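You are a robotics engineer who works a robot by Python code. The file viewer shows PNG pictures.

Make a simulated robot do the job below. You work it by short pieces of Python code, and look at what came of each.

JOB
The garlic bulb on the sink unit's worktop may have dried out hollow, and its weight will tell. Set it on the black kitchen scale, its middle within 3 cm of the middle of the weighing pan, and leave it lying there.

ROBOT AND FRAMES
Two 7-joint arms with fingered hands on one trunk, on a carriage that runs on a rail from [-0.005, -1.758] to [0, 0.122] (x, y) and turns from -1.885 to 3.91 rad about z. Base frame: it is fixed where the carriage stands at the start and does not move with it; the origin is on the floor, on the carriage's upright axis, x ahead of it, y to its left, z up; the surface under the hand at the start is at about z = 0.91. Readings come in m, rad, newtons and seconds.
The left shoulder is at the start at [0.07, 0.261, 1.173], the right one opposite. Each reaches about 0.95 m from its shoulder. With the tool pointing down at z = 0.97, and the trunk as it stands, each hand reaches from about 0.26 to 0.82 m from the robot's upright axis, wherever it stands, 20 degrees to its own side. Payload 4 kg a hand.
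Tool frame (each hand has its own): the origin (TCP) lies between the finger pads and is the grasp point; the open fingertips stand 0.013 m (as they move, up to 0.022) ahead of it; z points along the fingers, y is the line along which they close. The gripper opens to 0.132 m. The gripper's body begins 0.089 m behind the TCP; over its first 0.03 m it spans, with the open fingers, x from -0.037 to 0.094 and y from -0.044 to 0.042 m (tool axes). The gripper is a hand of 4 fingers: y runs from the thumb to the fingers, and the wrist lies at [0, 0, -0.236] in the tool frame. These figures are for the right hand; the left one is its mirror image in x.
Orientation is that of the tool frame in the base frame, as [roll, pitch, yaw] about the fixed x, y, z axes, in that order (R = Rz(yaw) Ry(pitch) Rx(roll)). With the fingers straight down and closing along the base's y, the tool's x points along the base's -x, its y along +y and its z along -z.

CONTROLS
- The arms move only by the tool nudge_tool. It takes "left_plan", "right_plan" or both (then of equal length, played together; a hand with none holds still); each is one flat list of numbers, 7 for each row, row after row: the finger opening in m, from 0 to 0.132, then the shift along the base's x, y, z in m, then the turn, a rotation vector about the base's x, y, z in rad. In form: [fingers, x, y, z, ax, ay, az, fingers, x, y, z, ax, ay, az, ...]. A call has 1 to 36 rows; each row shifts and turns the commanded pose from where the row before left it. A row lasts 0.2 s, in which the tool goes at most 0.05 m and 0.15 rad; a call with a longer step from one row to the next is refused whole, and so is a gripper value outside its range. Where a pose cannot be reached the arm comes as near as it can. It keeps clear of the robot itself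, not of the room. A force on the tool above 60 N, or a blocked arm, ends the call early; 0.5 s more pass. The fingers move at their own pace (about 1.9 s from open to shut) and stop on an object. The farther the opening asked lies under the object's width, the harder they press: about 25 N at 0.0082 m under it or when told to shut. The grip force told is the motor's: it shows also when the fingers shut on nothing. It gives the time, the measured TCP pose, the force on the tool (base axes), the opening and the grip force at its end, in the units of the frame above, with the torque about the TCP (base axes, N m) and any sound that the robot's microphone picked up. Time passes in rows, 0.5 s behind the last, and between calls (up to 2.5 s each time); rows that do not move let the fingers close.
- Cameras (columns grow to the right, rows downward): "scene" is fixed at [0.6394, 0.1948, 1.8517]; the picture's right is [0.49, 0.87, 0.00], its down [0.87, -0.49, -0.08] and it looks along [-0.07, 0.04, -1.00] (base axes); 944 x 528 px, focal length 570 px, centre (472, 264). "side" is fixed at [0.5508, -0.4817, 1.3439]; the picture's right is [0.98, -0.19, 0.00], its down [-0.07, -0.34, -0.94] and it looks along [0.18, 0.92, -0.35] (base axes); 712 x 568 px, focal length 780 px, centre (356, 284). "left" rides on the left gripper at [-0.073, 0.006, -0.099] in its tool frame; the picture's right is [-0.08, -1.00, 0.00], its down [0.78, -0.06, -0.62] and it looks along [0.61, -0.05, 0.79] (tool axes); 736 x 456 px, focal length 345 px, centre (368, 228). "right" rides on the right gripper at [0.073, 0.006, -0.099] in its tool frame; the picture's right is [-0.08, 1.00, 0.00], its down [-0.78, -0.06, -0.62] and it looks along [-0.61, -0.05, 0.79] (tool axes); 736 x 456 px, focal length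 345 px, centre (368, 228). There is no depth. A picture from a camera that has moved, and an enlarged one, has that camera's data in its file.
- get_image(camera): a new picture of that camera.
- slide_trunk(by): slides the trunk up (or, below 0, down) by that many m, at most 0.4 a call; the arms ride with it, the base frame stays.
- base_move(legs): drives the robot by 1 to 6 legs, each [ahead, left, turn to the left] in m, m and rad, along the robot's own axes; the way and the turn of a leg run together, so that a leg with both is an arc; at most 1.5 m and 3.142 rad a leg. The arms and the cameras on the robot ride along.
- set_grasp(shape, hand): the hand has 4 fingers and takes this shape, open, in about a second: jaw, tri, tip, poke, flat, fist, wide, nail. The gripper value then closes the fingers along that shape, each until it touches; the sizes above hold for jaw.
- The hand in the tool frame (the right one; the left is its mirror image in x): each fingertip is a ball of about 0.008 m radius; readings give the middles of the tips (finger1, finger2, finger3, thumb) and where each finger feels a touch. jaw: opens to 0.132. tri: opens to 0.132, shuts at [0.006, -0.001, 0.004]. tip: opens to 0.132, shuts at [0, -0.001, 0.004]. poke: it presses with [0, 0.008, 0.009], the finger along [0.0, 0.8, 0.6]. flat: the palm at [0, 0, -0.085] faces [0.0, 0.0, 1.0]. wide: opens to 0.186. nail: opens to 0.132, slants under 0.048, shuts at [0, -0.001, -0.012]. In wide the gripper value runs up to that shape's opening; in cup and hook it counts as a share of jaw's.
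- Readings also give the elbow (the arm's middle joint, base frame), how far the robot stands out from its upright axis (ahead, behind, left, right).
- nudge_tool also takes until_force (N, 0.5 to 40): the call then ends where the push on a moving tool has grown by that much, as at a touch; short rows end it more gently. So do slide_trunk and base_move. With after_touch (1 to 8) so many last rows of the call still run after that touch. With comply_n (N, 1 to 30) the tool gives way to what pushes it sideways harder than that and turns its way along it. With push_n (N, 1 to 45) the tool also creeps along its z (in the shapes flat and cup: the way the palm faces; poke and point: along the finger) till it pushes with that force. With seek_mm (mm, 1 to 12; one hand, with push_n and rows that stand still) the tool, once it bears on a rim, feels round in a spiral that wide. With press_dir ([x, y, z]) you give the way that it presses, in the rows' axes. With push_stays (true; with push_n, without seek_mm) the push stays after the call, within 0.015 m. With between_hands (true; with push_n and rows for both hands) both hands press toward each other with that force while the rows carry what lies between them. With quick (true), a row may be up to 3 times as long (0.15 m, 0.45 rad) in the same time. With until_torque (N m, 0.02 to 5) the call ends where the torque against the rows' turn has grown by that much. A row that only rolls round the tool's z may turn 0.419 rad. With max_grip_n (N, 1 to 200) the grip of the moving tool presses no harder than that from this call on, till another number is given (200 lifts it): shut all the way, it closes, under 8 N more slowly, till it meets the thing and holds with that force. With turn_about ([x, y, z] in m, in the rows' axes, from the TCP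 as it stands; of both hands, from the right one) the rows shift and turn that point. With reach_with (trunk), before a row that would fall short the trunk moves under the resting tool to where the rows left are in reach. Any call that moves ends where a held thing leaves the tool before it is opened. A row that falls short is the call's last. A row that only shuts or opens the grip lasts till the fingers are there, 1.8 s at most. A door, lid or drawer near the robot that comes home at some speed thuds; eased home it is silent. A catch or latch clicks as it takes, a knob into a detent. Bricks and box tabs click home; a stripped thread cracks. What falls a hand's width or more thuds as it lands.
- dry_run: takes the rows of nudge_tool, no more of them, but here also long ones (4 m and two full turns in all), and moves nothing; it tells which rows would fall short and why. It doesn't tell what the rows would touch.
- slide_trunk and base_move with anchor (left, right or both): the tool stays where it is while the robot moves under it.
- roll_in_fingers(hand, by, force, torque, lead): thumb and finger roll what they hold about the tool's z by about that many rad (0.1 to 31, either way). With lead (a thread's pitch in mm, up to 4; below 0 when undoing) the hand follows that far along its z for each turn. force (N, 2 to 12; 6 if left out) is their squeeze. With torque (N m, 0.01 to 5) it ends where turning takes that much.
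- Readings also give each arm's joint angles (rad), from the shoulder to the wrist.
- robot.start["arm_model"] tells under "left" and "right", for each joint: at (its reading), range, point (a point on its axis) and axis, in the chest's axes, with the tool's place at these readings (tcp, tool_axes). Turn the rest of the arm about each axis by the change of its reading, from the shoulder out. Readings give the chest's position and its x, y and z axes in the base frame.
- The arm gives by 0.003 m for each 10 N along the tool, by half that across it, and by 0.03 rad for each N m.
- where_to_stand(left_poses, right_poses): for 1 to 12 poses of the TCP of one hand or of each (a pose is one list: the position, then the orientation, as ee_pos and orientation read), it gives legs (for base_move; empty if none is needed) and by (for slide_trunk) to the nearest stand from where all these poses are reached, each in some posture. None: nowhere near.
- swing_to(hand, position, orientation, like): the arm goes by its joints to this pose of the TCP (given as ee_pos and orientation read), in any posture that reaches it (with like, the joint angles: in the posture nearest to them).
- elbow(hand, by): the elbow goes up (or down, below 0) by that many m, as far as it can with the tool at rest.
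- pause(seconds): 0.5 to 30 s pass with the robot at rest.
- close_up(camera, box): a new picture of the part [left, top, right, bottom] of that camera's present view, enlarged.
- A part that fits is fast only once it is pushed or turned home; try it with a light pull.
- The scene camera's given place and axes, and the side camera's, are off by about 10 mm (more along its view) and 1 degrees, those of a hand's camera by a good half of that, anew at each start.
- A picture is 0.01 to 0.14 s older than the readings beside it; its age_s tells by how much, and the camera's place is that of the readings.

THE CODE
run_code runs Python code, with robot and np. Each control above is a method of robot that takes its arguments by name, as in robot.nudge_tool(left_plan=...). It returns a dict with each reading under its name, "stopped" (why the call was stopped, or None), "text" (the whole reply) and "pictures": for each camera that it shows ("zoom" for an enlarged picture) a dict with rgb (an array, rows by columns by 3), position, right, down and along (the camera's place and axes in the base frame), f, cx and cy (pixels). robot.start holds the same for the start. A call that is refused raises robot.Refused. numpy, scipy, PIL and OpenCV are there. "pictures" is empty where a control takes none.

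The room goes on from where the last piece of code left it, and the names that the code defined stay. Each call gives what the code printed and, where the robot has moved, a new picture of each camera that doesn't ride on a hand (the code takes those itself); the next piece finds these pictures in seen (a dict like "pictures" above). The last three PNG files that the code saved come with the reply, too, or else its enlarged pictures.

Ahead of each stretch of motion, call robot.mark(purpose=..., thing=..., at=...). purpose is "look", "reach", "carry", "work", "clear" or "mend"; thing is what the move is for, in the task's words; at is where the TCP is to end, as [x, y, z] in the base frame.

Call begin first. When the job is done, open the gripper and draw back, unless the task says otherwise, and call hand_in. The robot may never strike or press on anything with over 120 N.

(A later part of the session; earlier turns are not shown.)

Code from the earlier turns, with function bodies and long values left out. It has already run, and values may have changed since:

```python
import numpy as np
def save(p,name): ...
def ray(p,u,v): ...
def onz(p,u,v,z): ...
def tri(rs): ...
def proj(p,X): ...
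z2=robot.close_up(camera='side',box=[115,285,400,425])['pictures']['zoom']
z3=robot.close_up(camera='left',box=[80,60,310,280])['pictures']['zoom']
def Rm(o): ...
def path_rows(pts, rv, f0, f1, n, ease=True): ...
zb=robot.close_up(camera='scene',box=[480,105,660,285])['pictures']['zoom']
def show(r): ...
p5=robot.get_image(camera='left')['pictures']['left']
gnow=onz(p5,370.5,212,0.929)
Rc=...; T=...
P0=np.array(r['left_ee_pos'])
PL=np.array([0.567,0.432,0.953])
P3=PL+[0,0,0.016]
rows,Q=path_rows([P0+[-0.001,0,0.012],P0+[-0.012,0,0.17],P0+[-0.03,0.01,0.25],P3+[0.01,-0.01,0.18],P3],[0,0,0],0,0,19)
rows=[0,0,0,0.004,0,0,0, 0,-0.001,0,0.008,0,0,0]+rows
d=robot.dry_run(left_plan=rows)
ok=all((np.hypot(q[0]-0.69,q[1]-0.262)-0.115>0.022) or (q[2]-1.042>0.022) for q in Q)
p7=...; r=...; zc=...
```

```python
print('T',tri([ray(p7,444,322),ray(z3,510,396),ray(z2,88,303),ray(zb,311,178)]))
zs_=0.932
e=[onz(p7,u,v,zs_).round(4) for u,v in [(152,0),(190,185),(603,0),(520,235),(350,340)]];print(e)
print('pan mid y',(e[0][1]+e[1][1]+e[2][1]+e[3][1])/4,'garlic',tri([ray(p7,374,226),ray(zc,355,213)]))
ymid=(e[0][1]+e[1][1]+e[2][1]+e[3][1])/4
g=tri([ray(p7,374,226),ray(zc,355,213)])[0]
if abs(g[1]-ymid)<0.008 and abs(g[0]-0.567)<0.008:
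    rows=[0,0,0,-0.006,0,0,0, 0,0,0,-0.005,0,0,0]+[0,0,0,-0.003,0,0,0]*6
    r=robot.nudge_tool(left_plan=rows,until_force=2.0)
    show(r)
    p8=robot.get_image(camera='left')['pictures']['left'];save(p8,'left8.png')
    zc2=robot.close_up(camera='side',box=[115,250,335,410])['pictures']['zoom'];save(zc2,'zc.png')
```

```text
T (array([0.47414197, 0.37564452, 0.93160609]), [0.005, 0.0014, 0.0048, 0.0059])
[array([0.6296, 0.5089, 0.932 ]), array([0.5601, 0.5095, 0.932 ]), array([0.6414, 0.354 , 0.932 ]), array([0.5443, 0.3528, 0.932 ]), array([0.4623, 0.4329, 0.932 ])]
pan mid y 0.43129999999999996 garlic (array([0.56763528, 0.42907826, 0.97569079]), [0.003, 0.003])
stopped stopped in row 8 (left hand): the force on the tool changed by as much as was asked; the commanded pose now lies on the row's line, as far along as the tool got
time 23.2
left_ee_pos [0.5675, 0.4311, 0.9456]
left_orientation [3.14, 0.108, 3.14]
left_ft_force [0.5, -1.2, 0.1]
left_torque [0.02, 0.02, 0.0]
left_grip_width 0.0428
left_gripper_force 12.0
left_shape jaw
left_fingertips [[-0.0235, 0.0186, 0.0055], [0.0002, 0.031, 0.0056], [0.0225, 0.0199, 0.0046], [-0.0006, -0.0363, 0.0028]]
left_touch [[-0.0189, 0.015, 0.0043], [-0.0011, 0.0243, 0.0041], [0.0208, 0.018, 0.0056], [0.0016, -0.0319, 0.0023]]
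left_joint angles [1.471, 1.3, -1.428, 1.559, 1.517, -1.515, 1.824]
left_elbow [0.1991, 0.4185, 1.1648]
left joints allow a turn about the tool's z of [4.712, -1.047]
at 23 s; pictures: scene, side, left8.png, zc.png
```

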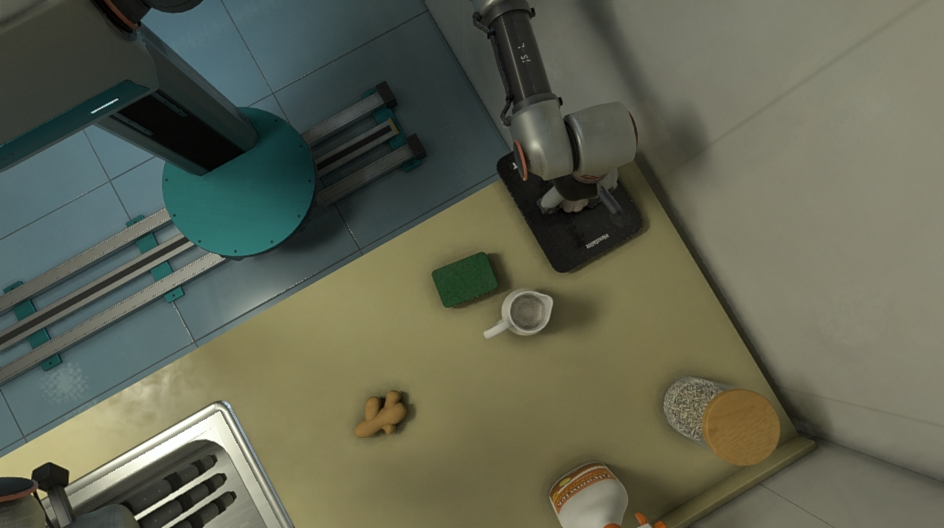

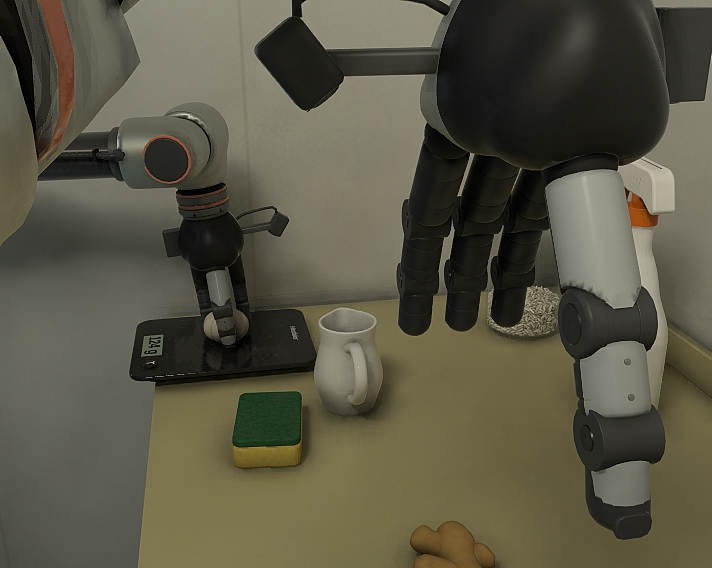

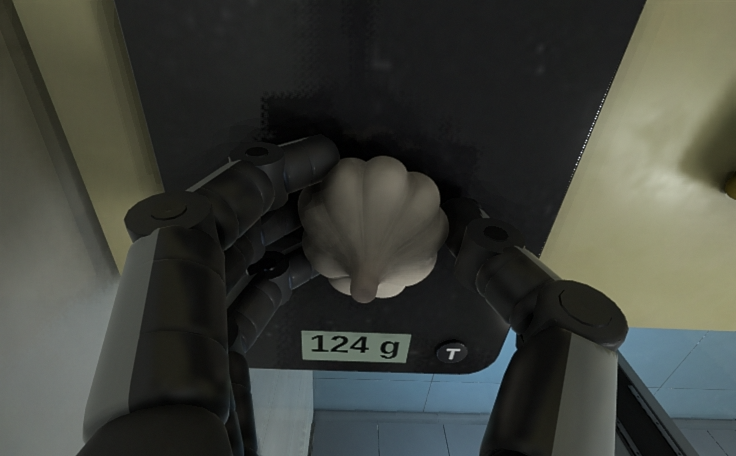

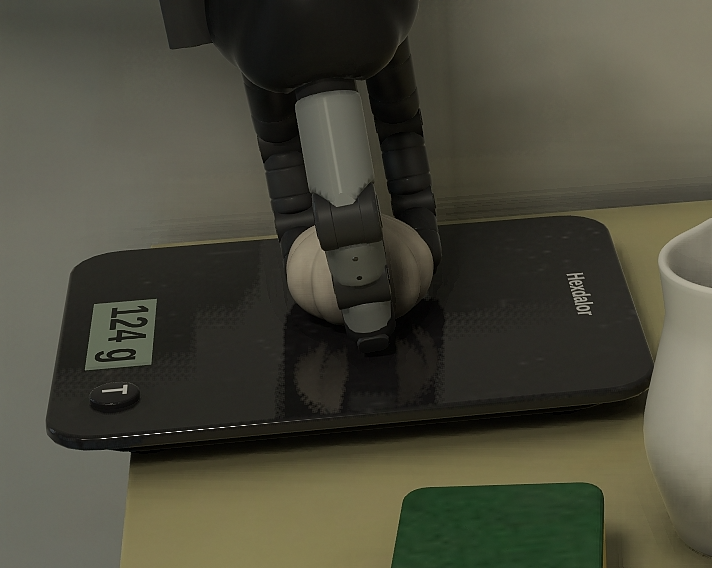

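```python
P0=np.array(r['left_ee_pos']);PE=np.array([0.555,0.395,1.10])
robot.mark(purpose='clear',thing='garlic bulb',at=PE.tolist())
rows=[0.046,0,0,0,0,0,0, 0.052,0,0,0.0005,0,0,0, 0.060,0,0,0.0005,0,0,0, 0.072,0,0,0.0005,0,0,0, 0.086,0,0,0.001,0,0,0, 0.09,0,0,0.002,0,0,0]
Ps=P0+[0,0,0.0045]
rr,Q=path_rows([Ps,Ps+[-0.005,0,0.10],PE+[0,0.02,-0.02],PE],[0,0,0],0.09,0.092,8)
print(Q.round(3))
d=robot.dry_run(left_plan=rows+rr);print(d['text'])
if 'every row is in reach' in d['text']:
    r=robot.nudge_tool(left_plan=rows+rr)
    show(r)
    p9=robot.get_image(camera='left')['pictures']['left'];save(p9,'left9.png')
    zc2=robot.close_up(camera='side',box=[115,250,335,410])['pictures']['zoom'];save(zc2,'zc.png')
    zb2=robot.close_up(camera='scene',box=[480,105,660,285])['pictures']['zoom'];save(zb2,'zb.png')
```

```text
[[0.568 0.431 0.95 ]
 [0.567 0.431 0.961]
 [0.566 0.431 0.979]
 [0.564 0.429 1.003]
 [0.562 0.426 1.029]
 [0.559 0.421 1.055]
 [0.557 0.412 1.077]
 [0.555 0.402 1.092]
 [0.555 0.395 1.1  ]]
every row is in reach
left fingertips at the last pose, as now bent (base frame): [[0.579, 0.414, 1.097], [0.556, 0.426, 1.094], [0.533, 0.416, 1.092], [0.556, 0.359, 1.097]]
stopped None
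time 27.2
left_ee_pos [0.5534, 0.3955, 1.1005]
left_orientation [3.141, 0.11, 3.14]
left_ft_force [0.4, -1.1, -0.2]
left_torque [0.02, -0.02, -0.01]
left_grip_width 0.0911
left_gripper_force 0.1
left_shape jaw
left_fingertips [[-0.0232, 0.0528, 0.0052], [-0.0002, 0.0534, 0.006], [0.0232, 0.0531, 0.0065], [-0.0003, -0.0548, 0.0039]]
left_joint angles [1.679, 1.25, -1.257, 1.602, 1.58, -1.885, 1.923]
left_elbow [0.2137, 0.4156, 1.1994]
left joints allow a turn about the tool's z of [4.887, -1.047]
at 27 s; pictures: scene, side, left9.png, zc.png, zb.png
```

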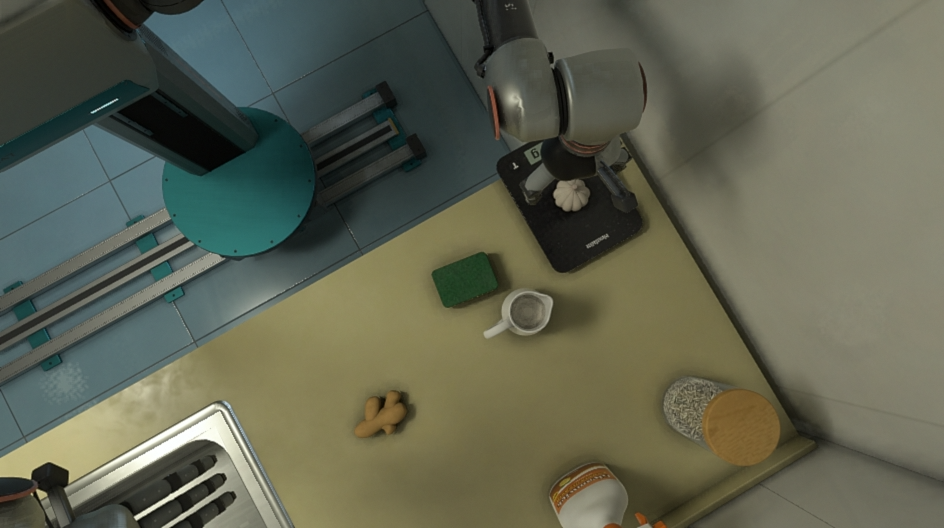

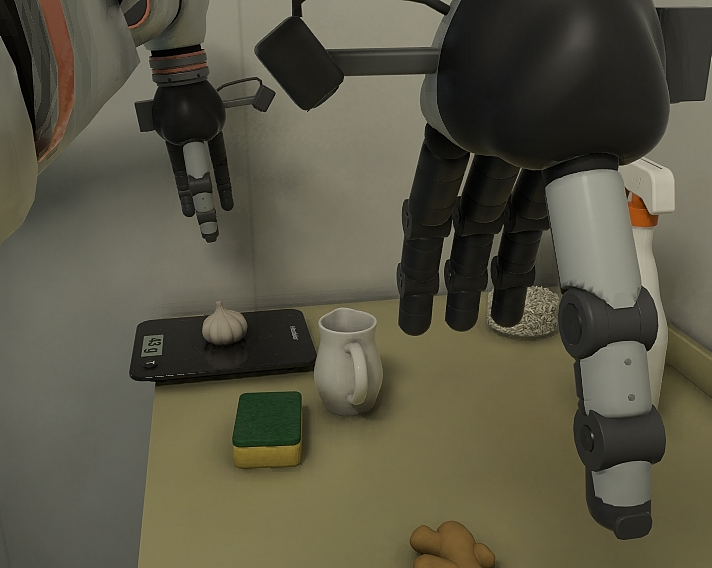

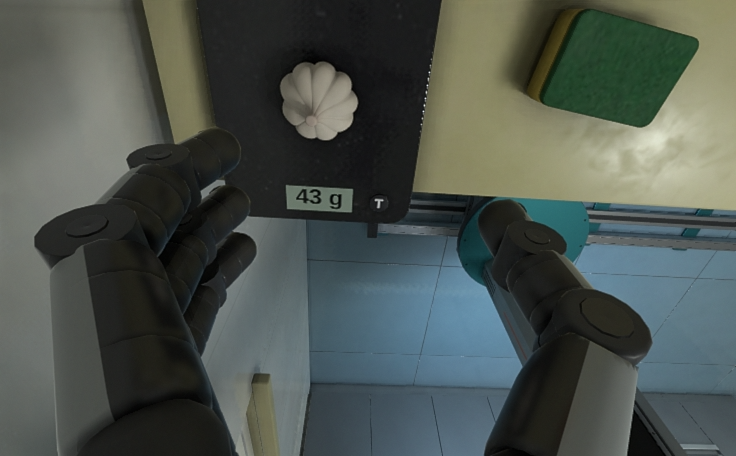

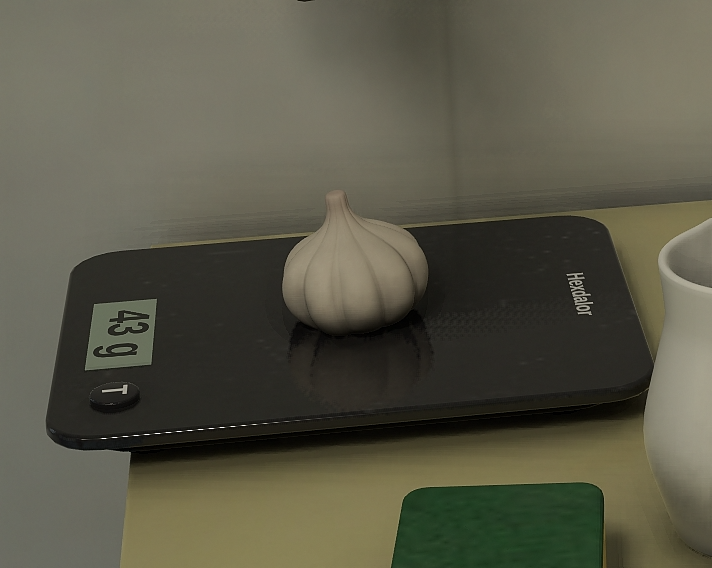

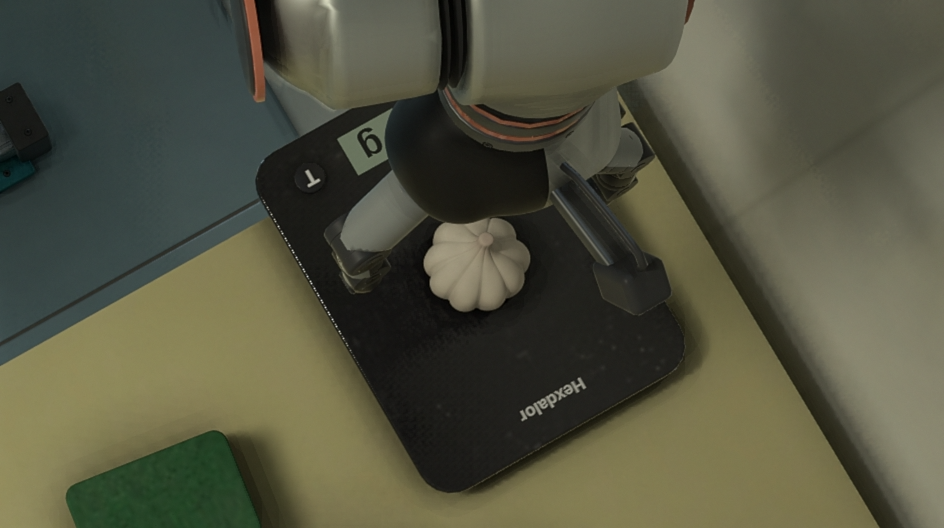

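```python
g,res=tri([ray(zb2,477,261),ray(zc2,355,277),ray(p9,319,101)]);print(g,res)
print('by scene alone: garlic',onz(zb2,477,261,0.95),'pan',onz(zb2,470,265,0.93))
print('offset to the top plate middle',np.hypot(g[0]-0.561,g[1]-0.429))
zc3=robot.close_up(camera='side',box=[115,250,335,410])['pictures']['zoom'];save(zc3,'zc3.png')
a=np.asarray(zc2['rgb'],float)[180:345,270:440];b=np.asarray(zc3['rgb'],float)[180:345,270:440]
print('picture change',np.abs(a-b).mean())
```

```text
[0.5614038  0.42654243 0.9514941 ] [0.0043, 0.0022, 0.003]
by scene alone: garlic [0.55826982 0.42379038 0.95      ] pan [0.55650967 0.4243277  0.93      ]
offset to the top plate middle 0.002490520379160031
picture change 0.7956149732620321
at 27 s; pictures: zc3.png
```

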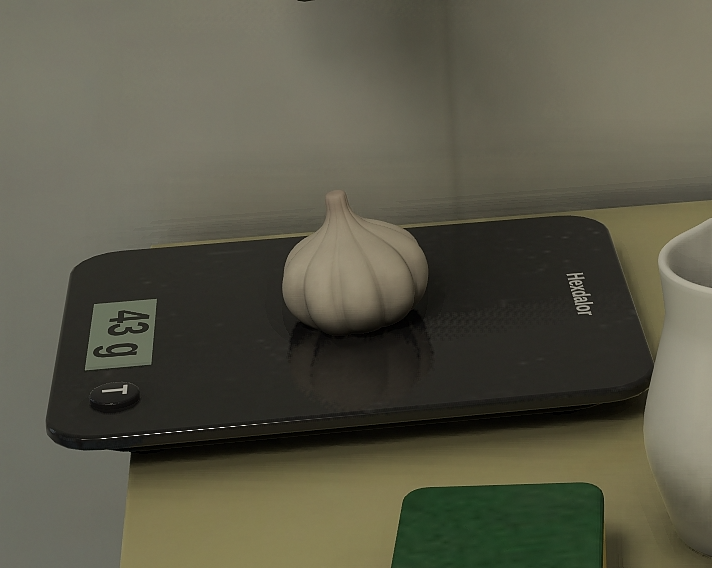

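Request:
hand_in()

```text
Handed in.
```

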